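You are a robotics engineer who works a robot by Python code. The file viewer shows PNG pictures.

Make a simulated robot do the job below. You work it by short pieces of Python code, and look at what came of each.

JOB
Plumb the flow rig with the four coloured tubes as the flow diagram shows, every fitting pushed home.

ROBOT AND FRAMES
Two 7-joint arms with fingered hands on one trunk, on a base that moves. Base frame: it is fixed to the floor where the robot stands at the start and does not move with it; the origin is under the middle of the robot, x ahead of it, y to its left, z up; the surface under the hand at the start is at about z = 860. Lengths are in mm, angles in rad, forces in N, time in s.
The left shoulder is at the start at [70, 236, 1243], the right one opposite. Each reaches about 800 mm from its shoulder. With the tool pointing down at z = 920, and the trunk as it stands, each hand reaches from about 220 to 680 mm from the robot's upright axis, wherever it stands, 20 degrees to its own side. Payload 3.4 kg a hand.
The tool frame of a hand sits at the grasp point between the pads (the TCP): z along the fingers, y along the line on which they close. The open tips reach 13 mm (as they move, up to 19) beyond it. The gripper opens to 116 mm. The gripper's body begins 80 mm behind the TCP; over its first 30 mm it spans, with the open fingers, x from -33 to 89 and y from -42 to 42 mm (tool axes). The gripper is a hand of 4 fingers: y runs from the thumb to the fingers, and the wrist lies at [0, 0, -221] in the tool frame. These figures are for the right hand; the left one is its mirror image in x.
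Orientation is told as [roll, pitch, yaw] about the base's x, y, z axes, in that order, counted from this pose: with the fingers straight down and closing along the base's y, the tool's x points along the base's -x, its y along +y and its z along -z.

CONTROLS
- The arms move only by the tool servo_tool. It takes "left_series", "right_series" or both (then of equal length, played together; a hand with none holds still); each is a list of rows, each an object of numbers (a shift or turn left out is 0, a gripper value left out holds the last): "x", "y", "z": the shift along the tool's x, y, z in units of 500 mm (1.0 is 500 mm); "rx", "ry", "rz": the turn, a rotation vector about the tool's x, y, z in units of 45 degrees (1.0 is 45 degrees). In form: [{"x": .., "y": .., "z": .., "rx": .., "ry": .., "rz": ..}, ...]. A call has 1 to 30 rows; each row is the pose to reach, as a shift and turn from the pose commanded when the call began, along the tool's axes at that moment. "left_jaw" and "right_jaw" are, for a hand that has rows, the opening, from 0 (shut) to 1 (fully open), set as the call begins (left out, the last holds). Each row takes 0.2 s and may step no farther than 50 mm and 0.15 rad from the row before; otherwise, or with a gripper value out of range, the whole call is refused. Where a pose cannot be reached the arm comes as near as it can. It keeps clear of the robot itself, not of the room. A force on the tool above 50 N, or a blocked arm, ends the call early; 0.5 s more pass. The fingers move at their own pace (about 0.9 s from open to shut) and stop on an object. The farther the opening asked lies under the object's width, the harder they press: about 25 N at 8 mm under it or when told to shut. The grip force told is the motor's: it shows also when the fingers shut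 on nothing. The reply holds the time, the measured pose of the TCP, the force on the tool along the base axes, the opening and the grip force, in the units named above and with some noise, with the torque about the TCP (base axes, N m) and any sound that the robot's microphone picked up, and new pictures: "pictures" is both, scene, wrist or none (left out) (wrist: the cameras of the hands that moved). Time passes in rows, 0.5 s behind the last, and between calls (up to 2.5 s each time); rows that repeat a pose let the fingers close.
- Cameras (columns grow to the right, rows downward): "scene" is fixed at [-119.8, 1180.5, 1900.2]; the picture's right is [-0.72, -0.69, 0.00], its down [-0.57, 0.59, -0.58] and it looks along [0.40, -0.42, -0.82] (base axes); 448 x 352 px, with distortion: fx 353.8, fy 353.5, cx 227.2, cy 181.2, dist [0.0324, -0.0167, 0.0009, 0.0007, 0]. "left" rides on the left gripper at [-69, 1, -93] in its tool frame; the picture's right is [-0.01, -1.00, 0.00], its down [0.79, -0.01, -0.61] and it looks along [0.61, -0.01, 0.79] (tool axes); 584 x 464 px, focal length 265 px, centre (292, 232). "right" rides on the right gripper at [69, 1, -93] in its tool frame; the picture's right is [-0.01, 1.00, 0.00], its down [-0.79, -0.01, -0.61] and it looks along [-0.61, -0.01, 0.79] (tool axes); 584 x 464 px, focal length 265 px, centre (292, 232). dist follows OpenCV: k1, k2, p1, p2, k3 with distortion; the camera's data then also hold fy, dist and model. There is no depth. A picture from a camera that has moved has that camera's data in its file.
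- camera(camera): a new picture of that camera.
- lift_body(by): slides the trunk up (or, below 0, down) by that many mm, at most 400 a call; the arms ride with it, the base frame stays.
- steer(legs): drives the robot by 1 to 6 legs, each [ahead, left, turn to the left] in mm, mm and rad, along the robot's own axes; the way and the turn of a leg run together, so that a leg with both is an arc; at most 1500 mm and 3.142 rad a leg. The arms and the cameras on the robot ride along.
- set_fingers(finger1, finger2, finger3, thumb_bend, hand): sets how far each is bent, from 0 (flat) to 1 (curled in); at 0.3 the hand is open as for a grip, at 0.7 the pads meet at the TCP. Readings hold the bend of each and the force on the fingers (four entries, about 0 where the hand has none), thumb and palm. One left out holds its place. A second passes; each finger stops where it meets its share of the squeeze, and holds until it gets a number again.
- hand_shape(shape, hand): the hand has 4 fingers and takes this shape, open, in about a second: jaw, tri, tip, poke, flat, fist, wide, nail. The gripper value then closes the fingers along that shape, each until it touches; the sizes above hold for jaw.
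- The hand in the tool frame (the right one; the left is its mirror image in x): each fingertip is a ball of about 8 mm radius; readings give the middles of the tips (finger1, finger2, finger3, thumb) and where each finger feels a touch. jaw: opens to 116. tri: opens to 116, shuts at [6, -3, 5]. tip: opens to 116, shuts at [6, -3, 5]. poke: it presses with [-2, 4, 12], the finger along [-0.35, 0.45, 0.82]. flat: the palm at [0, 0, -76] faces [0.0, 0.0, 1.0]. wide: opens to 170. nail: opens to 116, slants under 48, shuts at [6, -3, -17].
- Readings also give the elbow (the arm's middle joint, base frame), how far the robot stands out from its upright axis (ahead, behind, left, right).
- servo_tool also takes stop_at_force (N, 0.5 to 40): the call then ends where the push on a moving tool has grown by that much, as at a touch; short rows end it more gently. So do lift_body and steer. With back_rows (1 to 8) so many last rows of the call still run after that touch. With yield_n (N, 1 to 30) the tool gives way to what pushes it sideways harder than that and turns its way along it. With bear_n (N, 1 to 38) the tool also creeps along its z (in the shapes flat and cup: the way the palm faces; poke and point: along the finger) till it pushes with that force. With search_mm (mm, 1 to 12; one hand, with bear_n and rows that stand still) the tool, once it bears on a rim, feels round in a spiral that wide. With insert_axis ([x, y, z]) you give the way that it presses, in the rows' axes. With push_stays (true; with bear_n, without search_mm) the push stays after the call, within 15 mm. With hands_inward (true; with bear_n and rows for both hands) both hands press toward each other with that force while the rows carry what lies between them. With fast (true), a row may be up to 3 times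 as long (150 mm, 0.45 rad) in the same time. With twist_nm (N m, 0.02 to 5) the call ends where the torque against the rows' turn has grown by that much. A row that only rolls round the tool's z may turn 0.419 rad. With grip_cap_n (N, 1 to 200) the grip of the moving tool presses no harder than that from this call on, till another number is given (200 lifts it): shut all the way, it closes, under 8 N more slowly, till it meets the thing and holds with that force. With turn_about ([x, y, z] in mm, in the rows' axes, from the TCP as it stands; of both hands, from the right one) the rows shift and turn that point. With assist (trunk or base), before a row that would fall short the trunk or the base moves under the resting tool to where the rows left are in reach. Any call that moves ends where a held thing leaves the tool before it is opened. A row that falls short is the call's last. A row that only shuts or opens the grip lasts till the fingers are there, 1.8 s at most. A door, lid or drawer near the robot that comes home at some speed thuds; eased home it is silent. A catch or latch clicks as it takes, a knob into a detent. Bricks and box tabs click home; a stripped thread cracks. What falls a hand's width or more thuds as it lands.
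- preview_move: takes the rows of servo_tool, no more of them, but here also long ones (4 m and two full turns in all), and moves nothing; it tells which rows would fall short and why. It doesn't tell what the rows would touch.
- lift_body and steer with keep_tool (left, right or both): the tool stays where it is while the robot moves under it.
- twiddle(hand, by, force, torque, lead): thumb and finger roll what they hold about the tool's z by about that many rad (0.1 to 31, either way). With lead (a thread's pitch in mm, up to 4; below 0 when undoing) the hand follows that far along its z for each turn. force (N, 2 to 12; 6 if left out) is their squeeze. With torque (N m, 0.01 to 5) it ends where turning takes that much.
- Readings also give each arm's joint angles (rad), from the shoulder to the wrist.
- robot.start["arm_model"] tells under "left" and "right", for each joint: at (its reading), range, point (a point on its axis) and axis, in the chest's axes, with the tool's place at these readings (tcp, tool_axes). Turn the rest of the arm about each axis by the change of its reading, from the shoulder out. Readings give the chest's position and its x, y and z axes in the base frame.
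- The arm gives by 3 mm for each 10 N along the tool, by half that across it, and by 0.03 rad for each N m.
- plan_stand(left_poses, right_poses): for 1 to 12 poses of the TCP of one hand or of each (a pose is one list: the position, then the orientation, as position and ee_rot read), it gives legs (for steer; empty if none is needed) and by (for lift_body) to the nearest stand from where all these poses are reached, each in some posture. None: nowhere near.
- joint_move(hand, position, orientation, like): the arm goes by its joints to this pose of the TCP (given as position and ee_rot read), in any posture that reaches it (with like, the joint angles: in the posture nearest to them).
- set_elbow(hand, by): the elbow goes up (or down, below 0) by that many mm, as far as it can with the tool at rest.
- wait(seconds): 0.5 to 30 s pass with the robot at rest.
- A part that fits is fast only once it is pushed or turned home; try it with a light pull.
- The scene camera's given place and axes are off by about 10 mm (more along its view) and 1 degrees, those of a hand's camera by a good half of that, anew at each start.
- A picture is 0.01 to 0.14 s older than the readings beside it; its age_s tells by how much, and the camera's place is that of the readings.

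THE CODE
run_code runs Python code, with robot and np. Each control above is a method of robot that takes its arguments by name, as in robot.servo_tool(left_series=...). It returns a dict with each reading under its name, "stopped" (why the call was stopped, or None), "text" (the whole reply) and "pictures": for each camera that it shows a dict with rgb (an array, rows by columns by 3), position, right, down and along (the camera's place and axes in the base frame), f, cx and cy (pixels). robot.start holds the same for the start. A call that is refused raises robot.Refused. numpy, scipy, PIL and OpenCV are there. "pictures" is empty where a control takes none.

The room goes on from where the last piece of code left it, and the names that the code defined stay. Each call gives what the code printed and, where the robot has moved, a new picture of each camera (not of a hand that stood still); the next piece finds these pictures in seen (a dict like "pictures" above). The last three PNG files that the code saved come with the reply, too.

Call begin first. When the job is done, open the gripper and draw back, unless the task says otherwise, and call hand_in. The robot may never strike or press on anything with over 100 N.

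Request:
begin()

```text
The code runs in /workdir/runs/start0.
time: 0.0
left_position: [286.2, 373.5, 1268.5]
left_ee_rot: [0.0, 0.001, 0.0]
left_contact_force: [0.2, 0.5, -0.5]
left_torque: [0.01, 0.05, 0.01]
left_gripper_width: 115.9
left_grasp_force: 0.0
left_shape: jaw
left_bend: [0.3, 0.3, 0.3, 0.3]
left_finger forces: [0.0, 0.1, 0.0, 0.1, 0.0, 0.0]
left_fingertips: [[-19.7, 65.9, 4.7], [18.5, 65.8, 5.4], [19.6, -65.3, 5.0], [-20.0, -66.3, 5.0]]
left_joint angles: [0.552, 2.035, 0.091, 2.032, -0.869, 1.939, -1.089]
left_elbow: [27.6, 480.5, 1365.5]
right_position: [282.6, 36.5, 1258.1]
right_ee_rot: [0.0, 0.003, 0.001]
right_contact_force: [-0.2, 0.0, -0.5]
right_torque: [-0.04, 0.03, 0.0]
right_gripper_width: 115.6
right_grasp_force: 0.1
right_shape: jaw
right_bend: [0.3, 0.3, 0.3, 0.3]
right_finger forces: [0.0, 0.0, 0.0, 0.1, 0.0, 0.0]
right_fingertips: [[18.5, 66.3, 4.7], [-19.1, 65.7, 5.1], [-18.8, -66.4, 4.6], [19.3, -66.1, 5.5]]
right_joint angles: [2.009, 0.14, -1.185, 1.74, 2.101, -1.895, 0.204]
right_elbow: [311.7, -246.5, 1366.8]
trunk travel left (down, up): [-750.0, 190.0]
robot x, y, heading: [3.0, -1.0, 0.0]
stands out: [384.0, 263.0, 557.0, 305.0]
chest position: [2.9, 1.7, 1245.0]
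chest axes: [[1.0, 0.0, -0.0016], [0.0, 1.0, -0.0015], [0.0016, 0.0015, 1.0]]
at 0 s; pictures: scene, right, left
```

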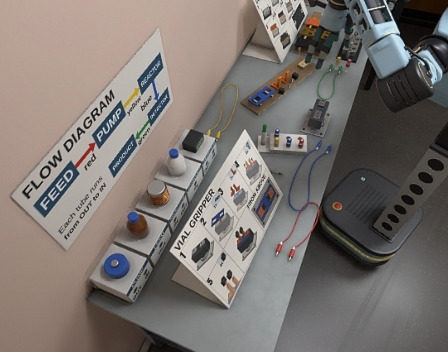

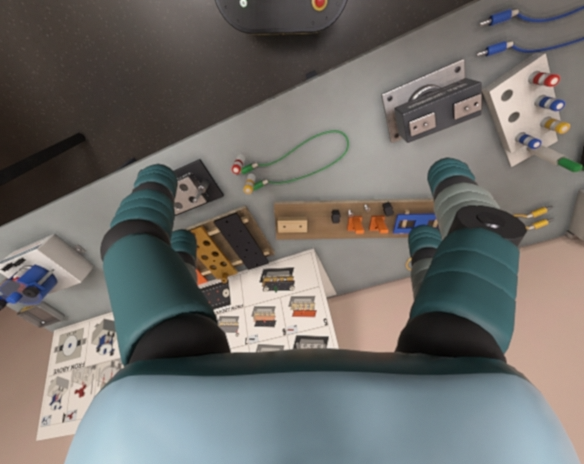

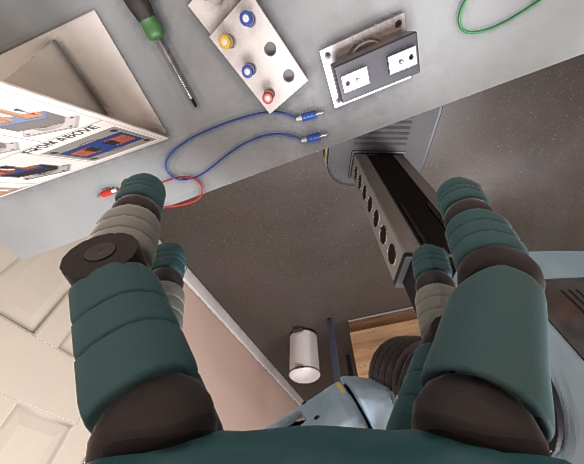

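```python
import numpy as np, cv2, json
from PIL import Image
s=robot.start
print(s.keys())
for k,v in s['pictures'].items():
    print(k,{a:(b if a!='rgb' else b.shape) for a,b in v.items()})
def save(p,name,scale=2,crop=None):
    im=p['rgb'] if isinstance(p,dict) else p
    if crop is not None:
        x0,y0,x1,y1=crop; im=im[y0:y1,x0:x1]
    im=cv2.resize(im,None,fx=scale,fy=scale,interpolation=cv2.INTER_CUBIC)
    Image.fromarray(im).save(name)
save(s['pictures']['scene'],'a.png',3)
print(s['arm_model'])
```

```text
dict_keys(['stopped', 'text', 'time', 'left_position', 'left_ee_rot', 'left_contact_force', 'left_torque', 'left_gripper_width', 'left_grasp_force', 'left_shape', 'left_bend', 'left_finger forces', 'left_fingertips', 'left_joint angles', 'left_elbow', 'right_position', 'right_ee_rot', 'right_contact_force', 'right_torque', 'right_gripper_width', 'right_grasp_force', 'right_shape', 'right_bend', 'right_finger forces', 'right_fingertips', 'right_joint angles', 'right_elbow', 'trunk travel left (down, up)', 'robot x, y, heading', 'stands out', 'chest position', 'chest axes', 'pictures', 'arm_model'])
scene {'position': array([-119.8, 1180.5, 1900.2]), 'right': array([-0.719, -0.695,  0.   ]), 'down': array([-0.5672,  0.5867, -0.578 ]), 'along': array([ 0.4017, -0.4156, -0.816 ]), 'f': 353.8, 'cx': 227.2, 'cy': 181.2, 'fy': 353.5, 'dist': array([ 0.0324, -0.0167,  0.0009,  0.0007,  0.    ]), 'model': 'radial', 'age_s': 0.131, 'rgb': (352, 448, 3)}
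right {'position': array([ 213.7,   36.1, 1352.2]), 'right': array([ 0.0089,  1.    , -0.    ]), 'down': array([ 0.7955, -0.0071,  0.606 ]), 'along': array([ 0.606 , -0.0054, -0.7955]), 'f': 265.2, 'cx': 292.0, 'cy': 232.0, 'age_s': 0.106, 'rgb': (464, 584, 3)}
left {'position': array([ 355. ,  372.8, 1362.3]), 'right': array([ 0.0097, -1.    , -0.    ]), 'down': array([-0.7942, -0.0077,  0.6076]), 'along': array([-0.6075, -0.0059, -0.7943]), 'f': 265.2, 'cx': 292.0, 'cy': 232.0, 'age_s': 0.107, 'rgb': (464, 584, 3)}
{'left': {'at': [0.55222, 2.0347, 0.09006, 2.03104, -0.869, 1.93906, -1.08874], 'range': [[-1.15192, 2.96706], [-0.40143, 2.56563], [-2.56563, 2.56563], [0.03491, 2.51327], [-2.86234, 2.86234], [-2.00713, 2.00713], [-3.00197, 3.00197]], 'point': [[67.9, 167.3, 0.5], [67.9, 234.2, 0.6], [48.6, 307.6, 31.9], [26.7, 477.5, 122.0], [111.0, 457.8, 174.4], [281.4, 368.3, 248.9], [281.6, 368.4, 193.9]], 'axis': [[0.0, -1.0, -0.0015], [0.8505, -0.0008, 0.526], [0.2353, -0.8937, -0.3819], [0.545, 0.4467, -0.7095], [-0.8255, 0.4338, -0.361], [0.4638, 0.8859, 0.0041], [-0.0028, -0.0032, 1.0]], 'slides': [False, False, False, False, False, False, False], 'tcp': [282.0, 369.0, 27.5], 'tool_axes': [[-1.0, 0.0001, -0.0028], [0.0001, 1.0, 0.0032], [0.0028, 0.0032, -1.0]]}, 'right': {'at': [2.00818, 0.14015, -1.18508, 1.74079, 2.10173, -1.89455, 0.20438], 'range': [[-1.15192, 2.96706], [-0.40143, 2.56563], [-2.56563, 2.56563], [0.03491, 2.51327], [-2.86234, 2.86234], [-2.00713, 2.00713], [-3.00197, 3.00197]], 'point': [[68.0, -171.0, -0.1], [68.0, -237.9, -0.2], [141.5, -249.5, 34.4], [311.9, -250.0, 126.3], [318.2, -159.5, 171.2], [278.2, 31.9, 237.2], [278.3, 32.0, 182.2]], 'axis': [[0.0, -1.0, -0.0015], [0.425, 0.0013, -0.9052], [0.8963, -0.1404, 0.4206], [-0.4414, -0.3738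, 0.8158], [-0.1938, 0.9274, 0.3201], [0.979, 0.2037, 0.0024], [0.002, 0.0025, -1.0]], 'slides': [False, False, False, False, False, False, False], 'tcp': [278.6, 32.4, 15.8], 'tool_axes': [[-1.0, -0.0008, -0.002], [-0.0008, 1.0, 0.0025], [0.002, 0.0025, -1.0]]}}
at 0 s; pictures: a.png
```

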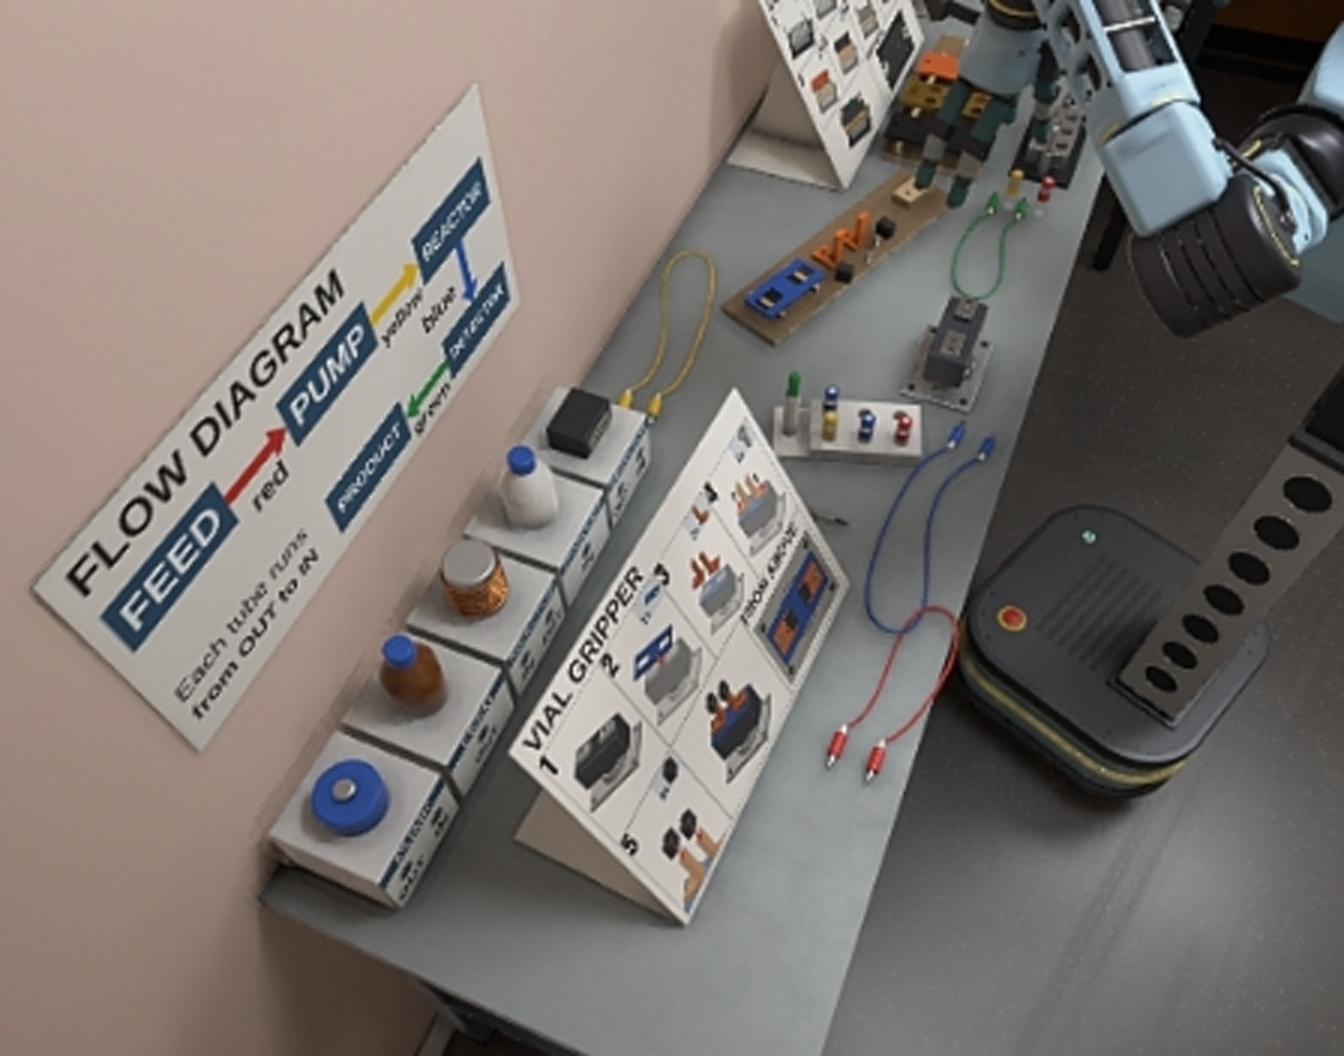

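```python
def ray(p,u,v):
    if 'dist' in p:
        K=np.array([[p['f'],0,p['cx']],[0,p.get('fy',p['f']),p['cy']],[0,0,1]])
        x,y=cv2.undistortPoints(np.array([[[u,v]]],float),K,np.array(p['dist'],float))[0,0]
    else:
        x=(u-p['cx'])/p['f']; y=(v-p['cy'])/p['f']
    d=np.array(p['along'])+x*np.array(p['right'])+y*np.array(p['down'])
    return np.array(p['position'],float),d/np.linalg.norm(d)
def bp(p,u,v,z=860):
    o,d=ray(p,u,v); return o+d*(z-o[2])/d[2]
def proj(p,P):
    P=np.array(P,float)-p['position']
    c=np.array([P@p['right'],P@p['down'],P@p['along']])
    if 'dist' in p:
        K=np.array([[p['f'],0,p['cx']],[0,p.get('fy',p['f']),p['cy']],[0,0,1]])
        return cv2.projectPoints(c[None],np.zeros(3),np.zeros(3),K,np.array(p['dist'],float))[0][0,0]
    return np.array([p['cx']+p['f']*c[0]/c[2],p['cy']+p['f']*c[1]/c[2]])
def tri(obs):
    A=np.zeros((3,3));b=np.zeros(3)
    rs=[]
    for p,u,v in obs:
        o,d=ray(p,u,v); M=np.eye(3)-np.outer(d,d); A+=M;b+=M@o; rs.append((o,d))
    X=np.linalg.solve(A,b)
    return X,[round(float(np.linalg.norm(np.cross(X-o,d))),1) for o,d in rs]
np.set_printoptions(precision=1,suppress=True,linewidth=150)
S0=s['pictures']['scene']
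for n,(u,v) in dict(edge1=(822,1050),edge2=(1085,230),backL=(262,900),back2=(745,130),rigL=(400,908),rigR=(648,470),cardFL=(686,922),cardFR=(850,588),cardBL=(515,840),red1=(836,745),red2=(876,760),blue1=(957,435),blue2=(987,448),yel1=(626,402),yel2=(655,408),gr1=(993,205),gr2=(1020,210),yelloop=(690,253)).items():
    print(n,bp(S0,u/3,v/3))
# top-down ortho
def ortho(p,x0,x1,y0,y1,z=860,res=1.5):
    xs=np.arange(x1,x0,-res); ys=np.arange(y1,y0,-res)
    X,Y=np.meshgrid(xs,ys,indexing='ij')
    P=np.stack([X,Y,np.full_like(X,z)],-1)-p['position']
    c=np.stack([P@p['right'],P@p['down'],P@p['along']],-1)
    x=c[...,0]/c[...,2];y=c[...,1]/c[...,2]
    if 'dist' in p:
        k1,k2,p1,p2,k3=p['dist'];r2=x*x+y*y;k=1+k1*r2+k2*r2*r2
        x,y=x*k+2*p1*x*y+p2*(r2+2*x*x),y*k+p1*(r2+2*y*y)+2*p2*x*y
    u=p['cx']+p['f']*x;v=p['cy']+p.get('fy',p['f'])*y
    u[c[...,2]<=0]=-1
    return cv2.remap(p['rgb'],u.astype(np.float32),v.astype(np.float32),cv2.INTER_CUBIC)
Image.fromarray(ortho(S0,-300,1000,-500,1500,res=1.5)).save('a.png')
save(s['pictures']['left'],'b.png',2)
save(s['pictures']['right'],'c.png',2)
```

```text
edge1 [-82.7 962.  860. ]
edge2 [ 358.5 -188.7  860. ]
backL [ 390.6 1235.   860. ]
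back2 [899.3 -24.1 860. ]
rigL [ 288.5 1147.8  860. ]
rigR [502.  598.2 860. ]
cardFL [ 81.2 966.5 860. ]
cardFR [207.1 560.  860. ]
cardBL [ 259.6 1027.7  860. ]
red1 [ 93.7 725.  860. ]
red2 [ 53. 709. 860.]
blue1 [256.2 279.8 860. ]
blue2 [215.8 271.4 860. ]
yel1 [605.4 536.4 860. ]
yel2 [570.2 517.2 860. ]
gr1 [ 492.5 -143.4  860. ]
gr2 [ 455.7 -161.7  860. ]
yelloop [751.8 261.  860. ]
at 0 s; pictures: a.png, b.png, c.png
```

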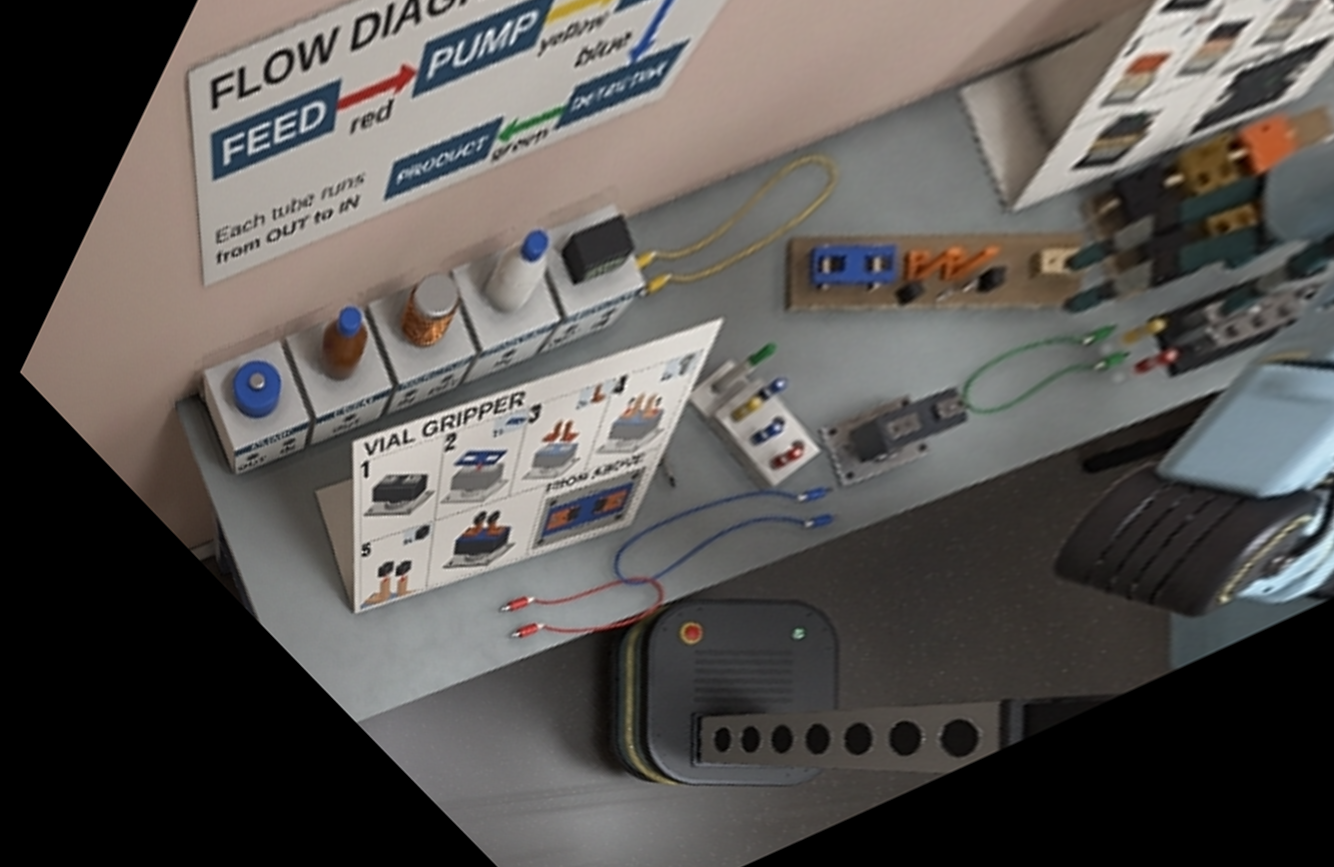

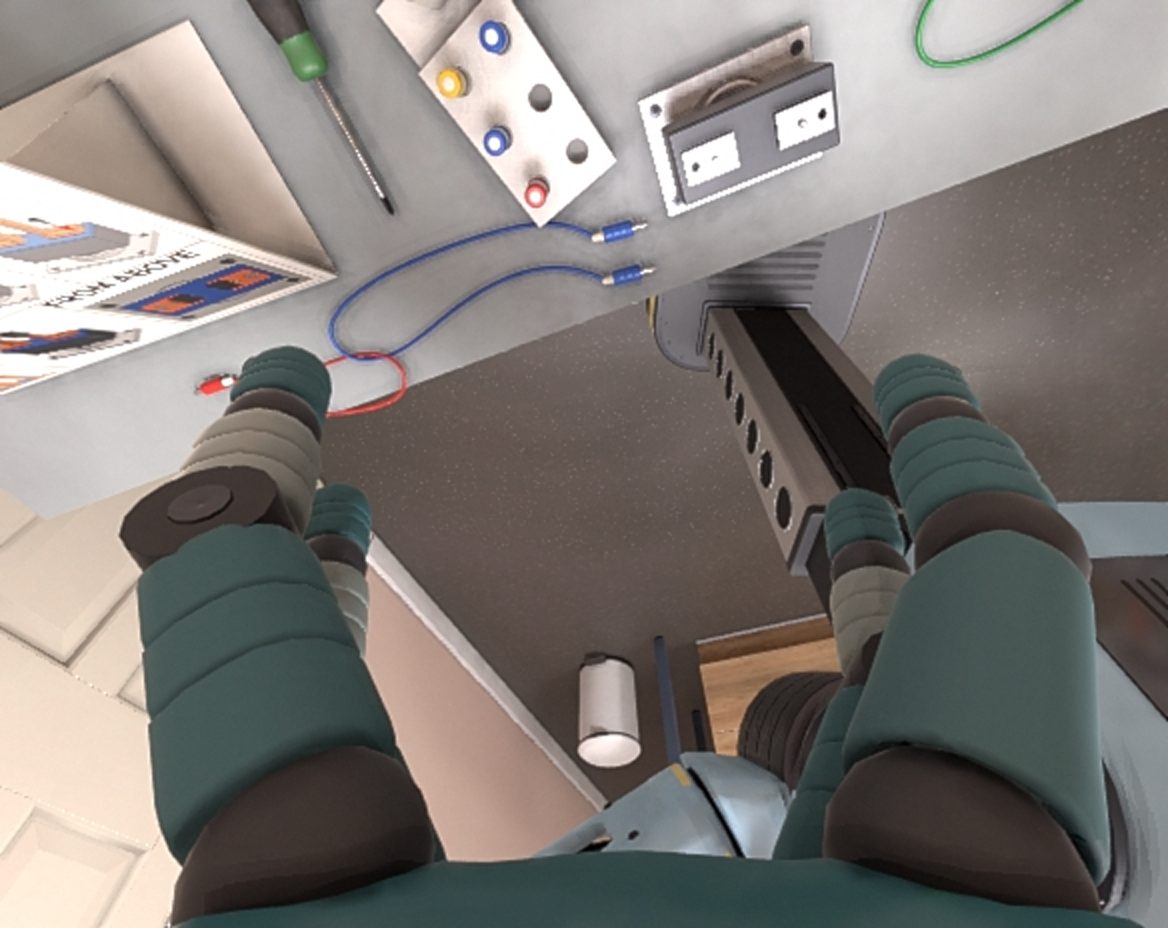

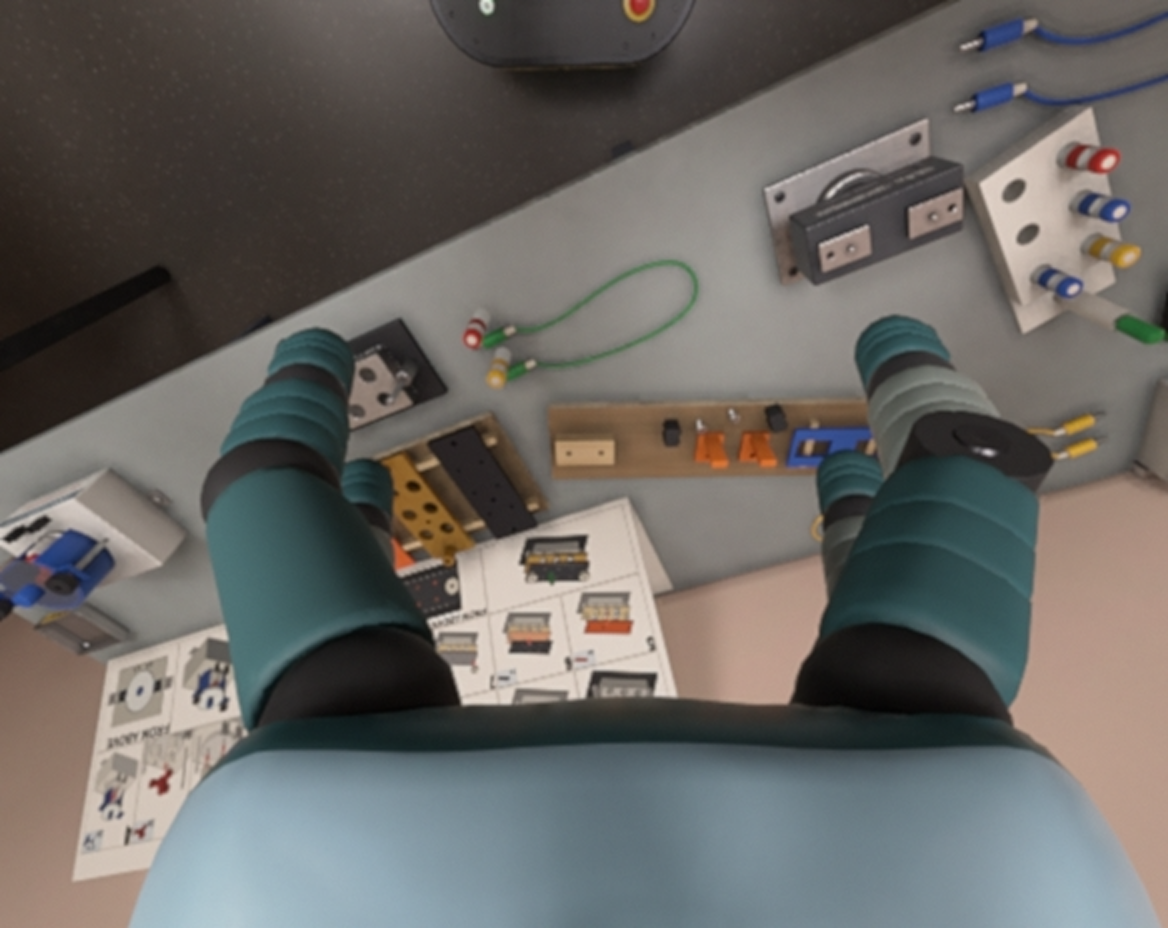

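```python
from scipy.spatial.transform import Rotation as Rot
TH=0.366
def Rz(t): return Rot.from_euler('z',t).as_matrix()
def toB(P): return Rz(-TH)@np.array(P,float)
def frB(P): return Rz(TH)@np.array(P,float)
L0=s['pictures']['left'];R0p=s['pictures']['right']
for n,(u,v) in dict(w1=(380,560),w2=(600,810),bin=(608,665),cab=(700,645),cab2=(830,620)).items(): print(n,toB(bp(L0,u/2,v/2,0)))
for n,(u,v) in dict(e1=(1160,115),e2=(420,392),e3=(48,518),cardFR=(337,274),cardBR=(190,22),b1=(620,232),b2=(628,275)).items(): print(n,toB(bp(L0,u/2,v/2,860)))
for n,(u,v) in dict(basefront=(570,66),).items(): print(n,bp(R0p,u/2,v/2,200))
print(tri([(L0,620/2,232/2),(R0p,993/2,97/2),(S0,957/3,435/3)]))
print(tri([(L0,628/2,275/2),(R0p,1000/2,35/2),(S0,987/3,448/3)]))
for z in (1050,1100,1150,1200): print(z,toB(bp(S0,510/3,750/3,z)),toB(bp(S0,735/3,390/3,z)))
for n,(u,v) in dict(cardFL=(686,922),cardFR=(850,588),cardBL=(515,840),rigL=(400,908),backL=(262,900)).items(): print(n,toB(bp(S0,u/3,v/3)))
for z in (920,940,960): print(z,toB(bp(S0,383/3,893/3,z)),toB(bp(S0,272/3,835/3,z)),toB(bp(S0,645/3,415/3,z)))
```

```text
w1 [-669.7 1460.3    0. ]
w2 [-3182.6  1468.4     0. ]
bin [-1629.7   884.      0. ]
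cab [-1623.2   456.6     0. ]
cab2 [-1637.6   -91.6     0. ]
e1 [ 272.1 -194.6  860. ]
e2 [258.4 486.9 860. ]
e3 [ 264.2 1035.3  860. ]
cardFR [395.3 493.6 860. ]
cardBR [584.6 482.6 860. ]
b1 [338.2 233.9 860. ]
b2 [299.4 238.7 860. ]
basefront [221.8  11.7 200. ]
(array([239.2, 329.3, 903.6]), [13.4, 7.7, 8.9])
(array([203.4, 319.8, 900.8]), [14.1, 7.0, 9.9])
1050 [ 597.1  849.5 1050. ] [ 573.4  378.7 1050. ]
1100 [ 580.3  866.9 1100. ] [ 558.   423.8 1100. ]
1150 [ 563.4  884.3 1150. ] [ 542.5  468.8 1150. ]
1200 [ 546.6  901.6 1200. ] [ 527.1  513.9 1200. ]
cardFL [421.8 873.5 860. ]
cardFR [393.8 448.7 860. ]
cardBL [610.2 866.8 860. ]
rigL [680.2 968.6 860. ]
backL [ 806.7 1013.4  860. ]
920 [680.4 973.2 920. ] [806.  967.3 920. ] [700.7 344.4 920. ]
940 [672.8 976.7 940. ] [795.9 970.9 940. ] [692.7 360.8 940. ]
960 [665.3 980.2 960. ] [785.8 974.6 960. ] [684.8 377.1 960. ]
at 0 s; pictures: none, as the robot has not moved
```

```python
R00=np.diag([-1.,1,-1])
last=dict(s)
def upd(r):
    global last
    for k,v in r.items():
        if k!='pictures': last[k]=v
    return r
def e2R(e): return Rot.from_euler('xyz',e).as_matrix()@R00
def R2e(R): return Rot.from_matrix(R@R00.T).as_euler('xyz')
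def pose(h): return np.array(last[h+'_position'],float),e2R(last[h+'_ee_rot'])
def poseB(h):
    p,R=pose(h); return toB(p),Rz(-TH)@R
def RB(yaw=0,pitch=0,roll=0):
    return Rot.from_euler('xyz',[roll,pitch,yaw]).as_matrix()@R00
def st(h=None,r=None):
    for hh in ([h] if h else ['left','right']):
        p,R=poseB(hh)
        print(hh,'B',p,'rpy',np.round(np.degrees(R2e(R)),1),'F',toB(last[hh+'_contact_force']),'w',last[hh+'_gripper_width'],'g',last[hh+'_grasp_force'],'elb',toB(last[hh+'_elbow']),'q',last[hh+'_joint angles'])
    x,y,t=last['robot x, y, heading']
    print('base',toB([x,y,0])[:2],round(t-TH,3),'chest z',last['chest position'][2],'t',last['time'],'stopped',last.get('stopped'))
def rows_for(h,targets,step=40,astep=0.12,start=None):
    p0,R0=start if start is not None else poseB(h)
    rows=[];pa,Ra=p0,R0
    for P,R in targets:
        P=np.array(P,float); R=Ra if R is None else R
        rv=Rot.from_matrix(Ra.T@R).as_rotvec()
        n=max(1,int(np.ceil(max(np.linalg.norm(P-pa)/step,np.linalg.norm(rv)/astep))))
        for i in range(1,n+1):
            p=pa+(P-pa)*i/n; Ri=Ra@Rot.from_rotvec(rv*i/n).as_matrix()
            d=R0.T@(p-p0)/500; w=Rot.from_matrix(R0.T@Ri).as_rotvec()/(np.pi/4)
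            rows.append(dict(x=float(d[0]),y=float(d[1]),z=float(d[2]),rx=float(w[0]),ry=float(w[1]),rz=float(w[2])))
        pa,Ra=P,R
    return rows
def mv(h,P,R=None,step=40,astep=0.12,jaw=None,hold=0,**kw):
    p0,R0=poseB(h)
    if R is None: R=R0
    P=np.array(P,float)
    for it in range(6):
        rows=rows_for(h,[(P,R)],step,astep)
        done=len(rows)+hold<=30
        rows=(rows+[rows[-1]]*hold) if done else rows[:25]
        a={h+'_series':rows}
        if jaw is not None: a[h+'_jaw']=jaw
        r=upd(robot.servo_tool(**a,**kw))
        if r['stopped']: print('STOPPED',r['stopped']); break
        if done: break
    return r
def prev(h,P,R=None):
    rows=rows_for(h,[(P,R)],100,0.3)
    return robot.preview_move(**{h+'_series':rows})['text']
def cam(c):
    r=robot.camera(camera=c); p=dict(r['pictures'][c])
    return camB(p)
def camB(p):
    p=dict(p)
    for k in ('position','right','down','along'): p[k]=toB(p[k])
    return p
def drive_to(a,b,hd=0,**kw):
    x,y,t=last['robot x, y, heading']
    d=Rz(-t)@(frB([a,b,0])-np.array([x,y,0]))
    dt=hd+TH-t
    legs=[[float(d[0]),float(d[1]),0.0]]
    if abs(dt)>0.005: legs.append([0,0,float(dt)])
    return upd(robot.steer(legs=legs,**kw))
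r=upd(robot.lift_body(by=120)); print(r['text'])
r=upd(robot.steer(legs=[[0,0,TH]])); st()
r=drive_to(0,450); st(); print(r['text'])
```

```text
time: 1.9
left_position: [285.9, 373.0, 1388.4]
left_ee_rot: [0.0, 0.002, 0.0]
left_contact_force: [-0.1, 0.3, 0.4]
left_torque: [0.01, -0.02, 0.01]
left_gripper_width: 115.9
left_grasp_force: 0.1
left_shape: jaw
left_bend: [0.3, 0.3, 0.3, 0.3]
left_finger forces: [0.0, 0.0, 0.0, 0.1, 0.0, 0.1]
left_fingertips: [[-19.7, 65.9, 4.7], [18.5, 65.8, 5.4], [19.6, -65.3, 5.0], [-20.0, -66.3, 5.0]]
left_joint angles: [0.555, 2.028, 0.086, 2.035, -0.873, 1.939, -1.086]
left_elbow: [29.8, 477.6, 1483.7]
right_position: [281.6, 36.0, 1377.2]
right_ee_rot: [-0.002, 0.003, 0.003]
right_contact_force: [-0.5, -1.1, 0.2]
right_torque: [-0.01, 0.0, -0.02]
right_gripper_width: 115.6
right_grasp_force: 0.1
right_shape: jaw
right_bend: [0.3, 0.3, 0.3, 0.3]
right_finger forces: [0.0, 0.0, 0.0, 0.0, 0.0, 0.0]
right_fingertips: [[18.5, 66.3, 4.7], [-19.1, 65.7, 5.1], [-18.8, -66.4, 4.6], [19.3, -66.1, 5.5]]
right_joint angles: [2.004, 0.14, -1.187, 1.745, 2.1, -1.894, 0.206]
right_elbow: [316.4, -248.5, 1487.7]
trunk travel left (down, up): [-870.0, 70.0]
robot x, y, heading: [3.0, -1.0, 0.0]
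stands out: [385.0, 263.0, 557.0, 305.0]
chest position: [2.7, 3.5, 1362.5]
chest axes: [[1.0, 0.0, -0.0015], [0.0, 1.0, -0.0015], [0.0015, 0.0015, 1.0]]
left B [ 288.1  369.7 1388.6] rpy [ 0.   0.1 -0.3] F [1.1 0.4 0.5] w 115.9 g 0.1 elb [  32.3  478.8 1482.9] q [0.553, 2.032, 0.091, 2.032, -0.869, 1.941, -1.086]
right B [ 284.7   35.1 1377.6] rpy [-0.1  0.2 -0.2] F [-0.1  0.1 -0.4] w 115.6 g 0.1 elb [ 311.6 -248.4 1488.8] q [2.005, 0.141, -1.185, 1.744, 2.101, -1.894, 0.206]
base [-0.2  1.5] -0.004 chest z 1362.2 t 3.6 stopped None
left B [ 283.7  831.5 1389.6] rpy [-0.1  0.1  0.2] F [-0.3  0.6 -0.2] w 115.9 g 0.1 elb [  25.9  938.1 1484.4] q [0.555, 2.03, 0.089, 2.032, -0.871, 1.941, -1.087]
right B [ 281.3  496.  1378.7] rpy [-0.1  0.1  0.2] F [ 0.4  0.  -0.5] w 115.6 g 0.1 elb [ 313.4  210.3 1489.5] q [2.007, 0.138, -1.185, 1.742, 2.101, -1.894, 0.206]
base [ -4.5 457.2] 0.007 chest z 1363.0 t 7.3 stopped None
time: 7.3
left_position: [-32.7, 877.9, 1389.6]
left_ee_rot: [-0.002, 0.002, 0.37]
left_contact_force: [-0.5, 0.4, -0.2]
left_torque: [-0.01, -0.01, -0.02]
left_gripper_width: 115.9
left_grasp_force: 0.1
left_shape: jaw
left_bend: [0.3, 0.3, 0.3, 0.3]
left_finger forces: [0.1, 0.1, 0.0, 0.1, 0.0, 0.0]
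left_fingertips: [[-19.7, 65.9, 4.7], [18.5, 65.8, 5.4], [19.6, -65.3, 5.0], [-20.0, -66.3, 5.0]]
left_joint angles: [0.555, 2.03, 0.089, 2.032, -0.871, 1.941, -1.087]
left_elbow: [-311.5, 885.2, 1484.4]
right_position: [85.2, 563.8, 1378.7]
right_ee_rot: [-0.002, 0.001, 0.37]
right_contact_force: [0.4, 0.2, -0.5]
right_torque: [0.0, -0.01, 0.02]
right_gripper_width: 115.6
right_grasp_force: 0.1
right_shape: jaw
right_bend: [0.3, 0.3, 0.3, 0.3]
right_finger forces: [0.0, 0.0, 0.0, 0.0, 0.0, 0.0]
right_fingertips: [[18.5, 66.3, 4.7], [-19.1, 65.7, 5.1], [-18.8, -66.4, 4.6], [19.3, -66.1, 5.5]]
right_joint angles: [2.007, 0.138, -1.185, 1.742, 2.101, -1.894, 0.206]
right_elbow: [217.4, 308.5, 1489.5]
trunk travel left (down, up): [-871.0, 69.0]
robot x, y, heading: [-167.8, 425.3, 0.373]
stands out: [385.0, 263.0, 558.0, 304.0]
chest position: [-161.9, 431.4, 1363.0]
chest axes: [[0.9326, 0.361, -0.0017], [-0.361, 0.9326, -0.0024], [0.0007, 0.0029, 1.0]]
at 7 s; pictures: scene, right, left
```

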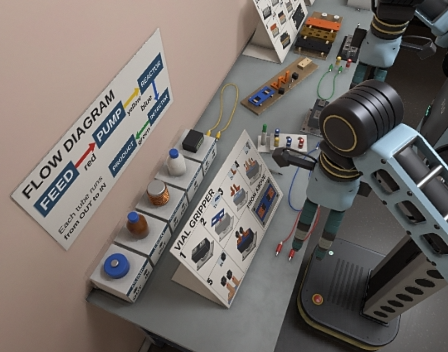

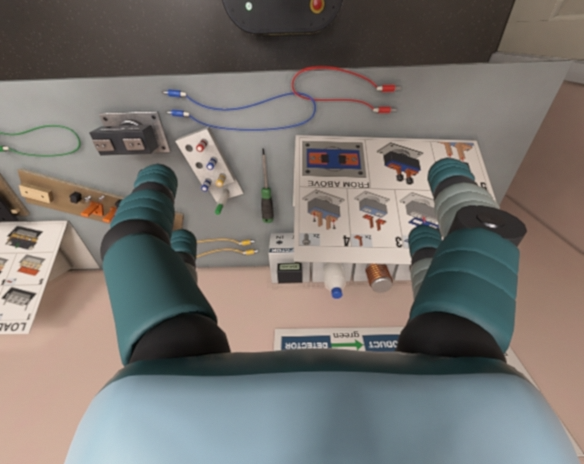

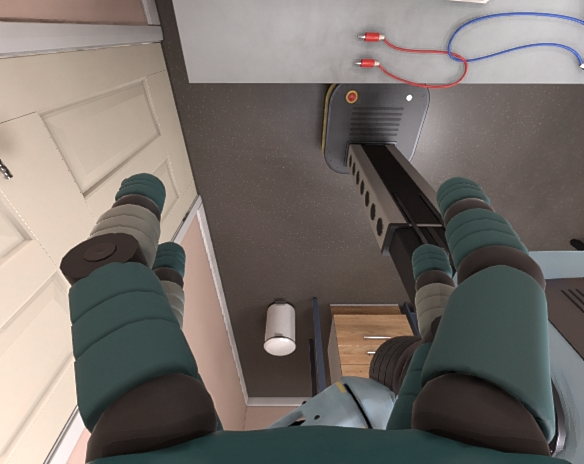

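```python
P1={k:camB(v) for k,v in seen.items()}
S0B=camB(S0)
R1=P1['right']
print('ridge R',tri([(S0B,735/3,390/3),(R1,294,261)]))
print('cardFR',tri([(S0B,850/3,588/3),(R1,296,135)]), 'cardFL',tri([(S0B,686/3,922/3),(R1,478,138)]))
print(prev('right',[520,330,1200],RB(yaw=0.7)))
```

```text
ridge R (array([ 528.5,  489.4, 1156.9]), [14.2, 14.2])
cardFR (array([383.8, 498.9, 931.5]), [4.6, 4.6]) cardFL (array([407.2, 886.6, 900. ]), [10.5, 10.5])
every row is in reach
right fingertips at the last pose, as now bent (base frame): [[300.0, 506.0, 1194.0], [319.0, 539.0, 1194.0], [434.0, 475.0, 1194.0], [416.0, 442.0, 1194.0]]
at 7 s; pictures: scene
```

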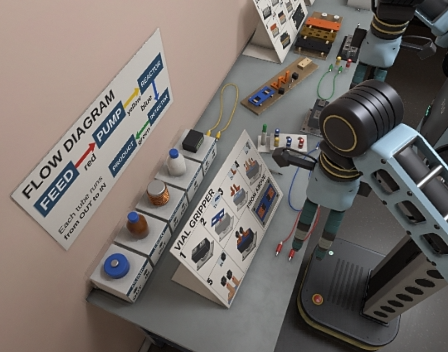

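```python
def show(p,name,scale=2,rot=True,crop=None):
    im=p['rgb']
    if crop is not None:
        x0,y0,x1,y1=crop; im=im[y0:y1,x0:x1]
    im=cv2.resize(im,None,fx=scale,fy=scale,interpolation=cv2.INTER_CUBIC)
    if rot: im=im[::-1,::-1]
    Image.fromarray(np.ascontiguousarray(im)).save(name)
mv('right',[450,330,1330],RB(yaw=0.3)); V1=cam('right')
mv('right',[560,330,1230],RB(yaw=0.7)); st('right')
V2=cam('right')
show(V1,'a.png',rot=False);show(V2,'b.png',rot=False)
```

```text
right B [ 559.4  328.9 1230.4] rpy [ 0.1  0.1 40.1] F [ 0.5 -0.1  0.4] w 115.6 g 0.0 elb [ 325.9  130.8 1411.4] q [1.747, 0.433, -1.569, 1.22, 1.696, -1.696, -1.473]
base [ -4.5 457.2] 0.007 chest z 1365.5 t 11.5 stopped None
at 12 s; pictures: scene, right, a.png, b.png
```

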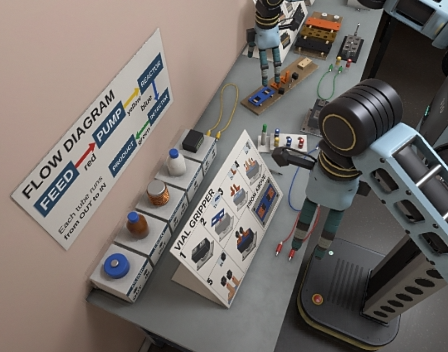

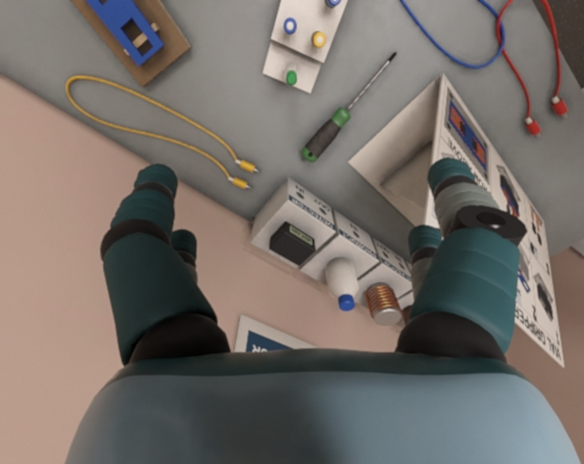

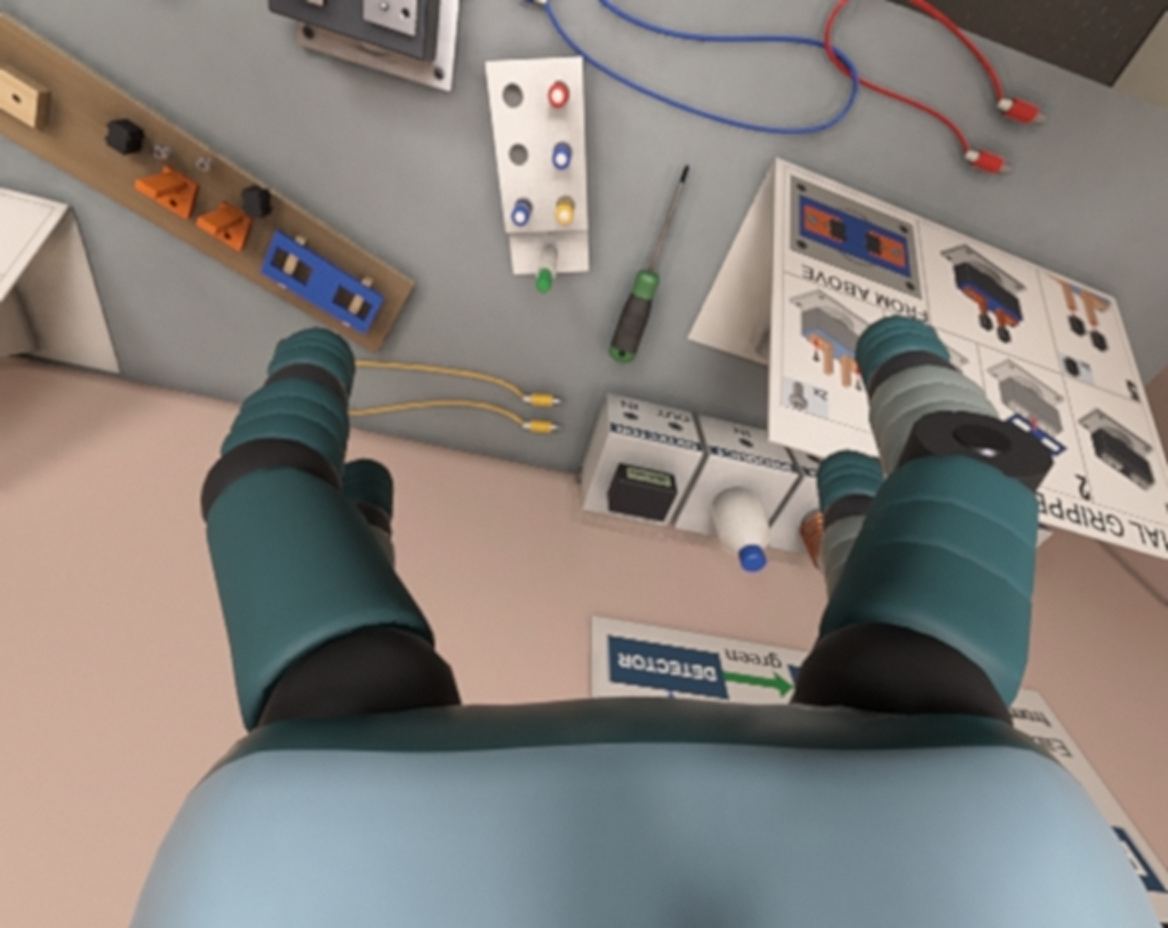

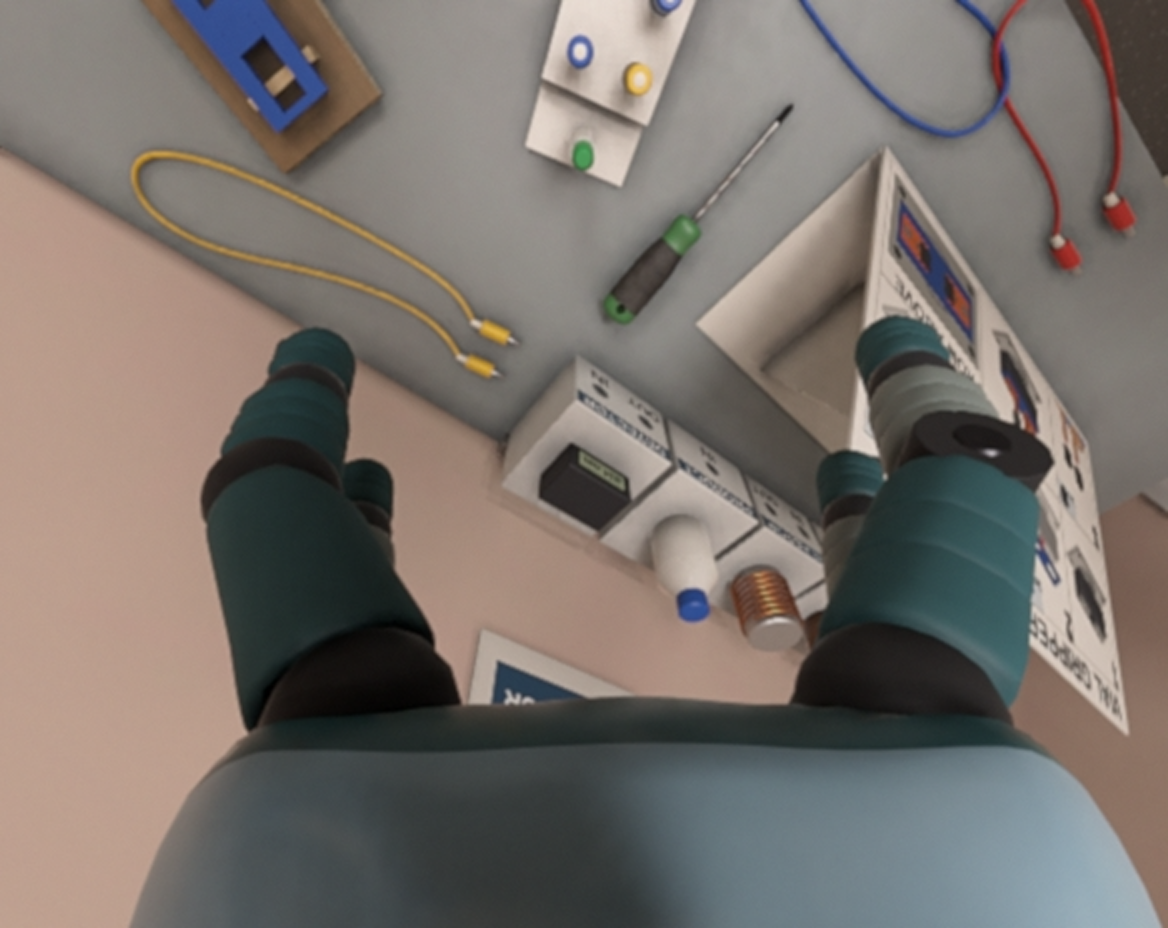

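```python
def T(*o):
    return tri([(p,u/2,v/2) for p,u,v in o])
print('cardFR',T((V1,778,158),(V2,886,147),(R1,592,270)))
print('cardBR',T((V1,690,340),(V2,697,324)))
print('ridgeR',T((V1,769,441),(R1,588,522)))
print('ridgeL',T((V2,1128,735),(S0B,510*2/3,750*2/3)))
print('rigFRbottom',T((V1,608,394),(V2,578,356)))
print('rigFRtop',T((V1,609,433),(V2,577,402)))
print('rigBRtop',T((V1,583,510),(V2,502,485)))
print('detIN',T((V1,632,416),(V2,601,390)))
print('detOUT',T((V1,676,426),(V2,645,422)))
print('prodIN',T((V1,746,442),(V2,712,468)))
print('prodcap',T((V1,752,560),(V2,692,606)))
print('y1',T((V1,541,400),(V2,493,332)),'y2',T((V1,540,427),(V2,480,367)))
print('r1',T((V1,988,162),(V2,1066,254)),'r2',T((V1,1021,111),(V2,1120,215)))
print('sd tip',T((V1,686,167),(V2,791,106)))
print('green cap',T((V1,544,283),(V2,582,158)))
```

```text
cardFR (array([400.1, 499.5, 857.6]), [1.3, 2.2, 2.4])
cardBR (array([589.8, 494.1, 853.1]), [2.0, 2.0])
ridgeR (array([ 551.3,  495.5, 1113.1]), [1.2, 1.2])
ridgeL (array([ 564.1,  876.7, 1126.6]), [6.8, 6.8])
rigFRbottom (array([683.9, 427.2, 854.9]), [0.5, 0.5])
rigFRtop (array([681.3, 424.6, 946.3]), [0.3, 0.3])
rigBRtop (array([797.2, 429.2, 943.8]), [1.3, 1.3])
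detIN (array([683.4, 455. , 892.1]), [1.3, 1.3])
detOUT (array([684.2, 512.1, 888. ]), [0.7, 0.7])
prodIN (array([678.9, 601.3, 892.6]), [0.4, 0.4])
prodcap (array([ 739.2,  602.6, 1030.2]), [1.0, 1.0])
y1 (array([715.2, 350.6, 855.9]), [0.6, 0.6]) y2 (array([746.9, 358.4, 867.5]), [0.1, 0.1])
r1 (array([344.8, 689.8, 855.2]), [1.4, 1.4]) r2 (array([304. , 688.8, 856.8]), [0.5, 0.5])
sd tip (array([430.1, 420.2, 859.6]), [0.4, 0.4])
green cap (array([543.9, 317.2, 946.6]), [0.5, 0.5])
at 12 s; pictures: none, as the robot has not moved
```

```python
ims=[]
for shp in ['tip','tri','nail','jaw']:
    r=upd(robot.hand_shape(shape=shp,hand='right'))
    o=r['right_fingertips']
    r=upd(robot.servo_tool(right_series=[{}]*3,right_jaw=0.12))
    print(shp,'open',o,'\n   at .12',r['right_fingertips'],r['right_gripper_width'],r['right_bend'])
    ims.append(cam('right')['rgb'])
Image.fromarray(np.vstack([np.hstack(ims[:2]),np.hstack(ims[2:])])).save('a.png')
```

```text
tip open [[18.5, 66.3, 4.7], [-19.1, 65.7, 5.1], [-18.8, -66.4, 4.6], [19.3, -66.1, 5.5]] 
   at .12 [[19.2, 15.1, 5.3], [-18.8, 14.5, 4.4], [-19.0, -15.8, 5.4], [19.1, -14.9, 3.6]] 14.7 [0.65, 0.65, 0.65, 0.65]
tri open [[18.5, 64.2, 6.2], [-18.9, 63.3, 5.8], [-19.0, -63.8, 6.3], [19.3, -63.5, 4.9]] 
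   at .12 [[18.8, 15.1, 4.8], [-18.9, 15.5, 3.9], [-18.7, -14.5, 4.5], [19.1, -13.4, 4.5]] 14.2 [0.65, 0.65, 0.65, 0.65]
nail open [[18.9, 63.9, 5.5], [-18.6, 63.4, 5.7], [-19.7, -63.9, 5.6], [18.6, -64.6, 4.9]] 
   at .12 [[19.2, 15.1, -17.1], [-19.0, 15.0, -17.1], [-18.8, -14.3, -17.1], [18.6, -15.6, -16.5]] 13.6 [0.71, 0.71, 0.71, 0.48]
jaw open [[18.7, 62.5, 4.7], [-18.6, 62.9, 4.7], [-18.5, -62.7, 5.2], [19.1, -64.2, 5.3]] 
   at .12 [[18.8, 15.2, 5.3], [-19.4, 15.3, 5.4], [-19.4, -15.6, 4.2], [19.3, -15.5, 5.5]] 13.8 [0.65, 0.65, 0.65, 0.65]
at 25 s; pictures: scene, right, a.png
```

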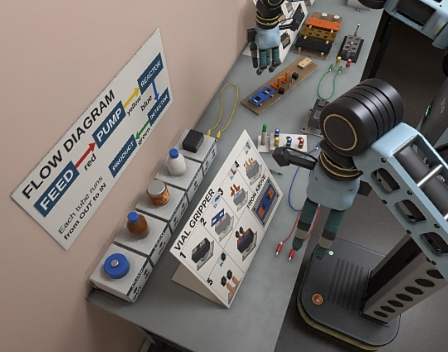

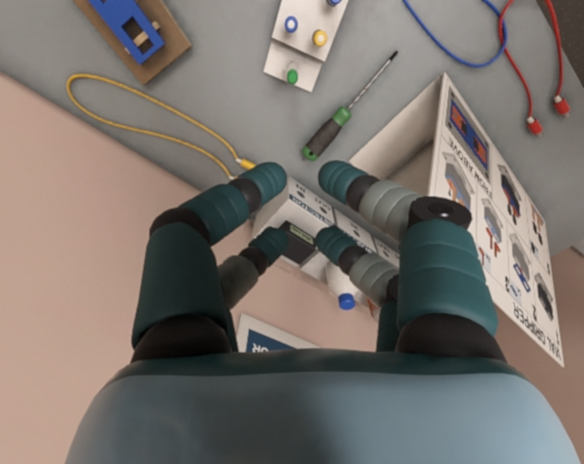

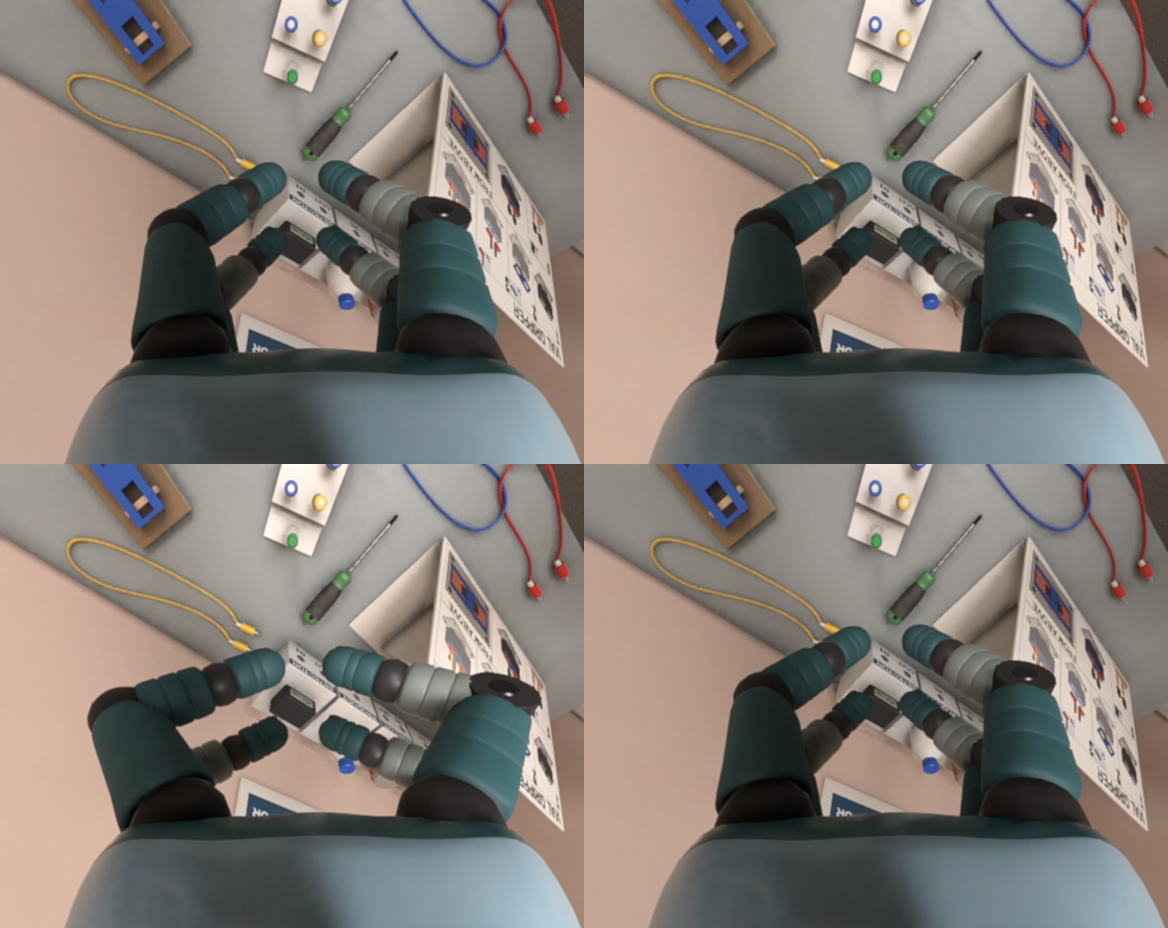

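```python
r=drive_to(60,520); st()
print(prev('right',[650,380,1100],RB(yaw=0.3)))
```

```text
left B [ 354.2  889.8 1387.1] rpy [-0.1  0.2 -0.3] F [-0.4 -0.3  0.4] w 115.9 g 0.0 elb [  95.2  997.  1484.8] q [0.562, 2.026, 0.082, 2.035, -0.873, 1.943, -1.086]
right B [ 624.4  388.3 1229.1] rpy [ 0.1 -0.1 39.6] F [-0.7  0.3  0.3] w 13.8 g 0.2 elb [ 387.   192.1 1409.7] q [1.747, 0.433, -1.569, 1.222, 1.695, -1.693, -1.471]
base [ 62.8 516.2] -0.004 chest z 1365.6 t 27.0 stopped None
every row is in reach
right fingertips at the last pose, as now bent (base frame): [[446.0, 586.0, 1096.0], [476.0, 609.0, 1096.0], [494.0, 586.0, 1096.0], [465.0, 562.0, 1096.0]]
at 27 s; pictures: scene, right, left
```

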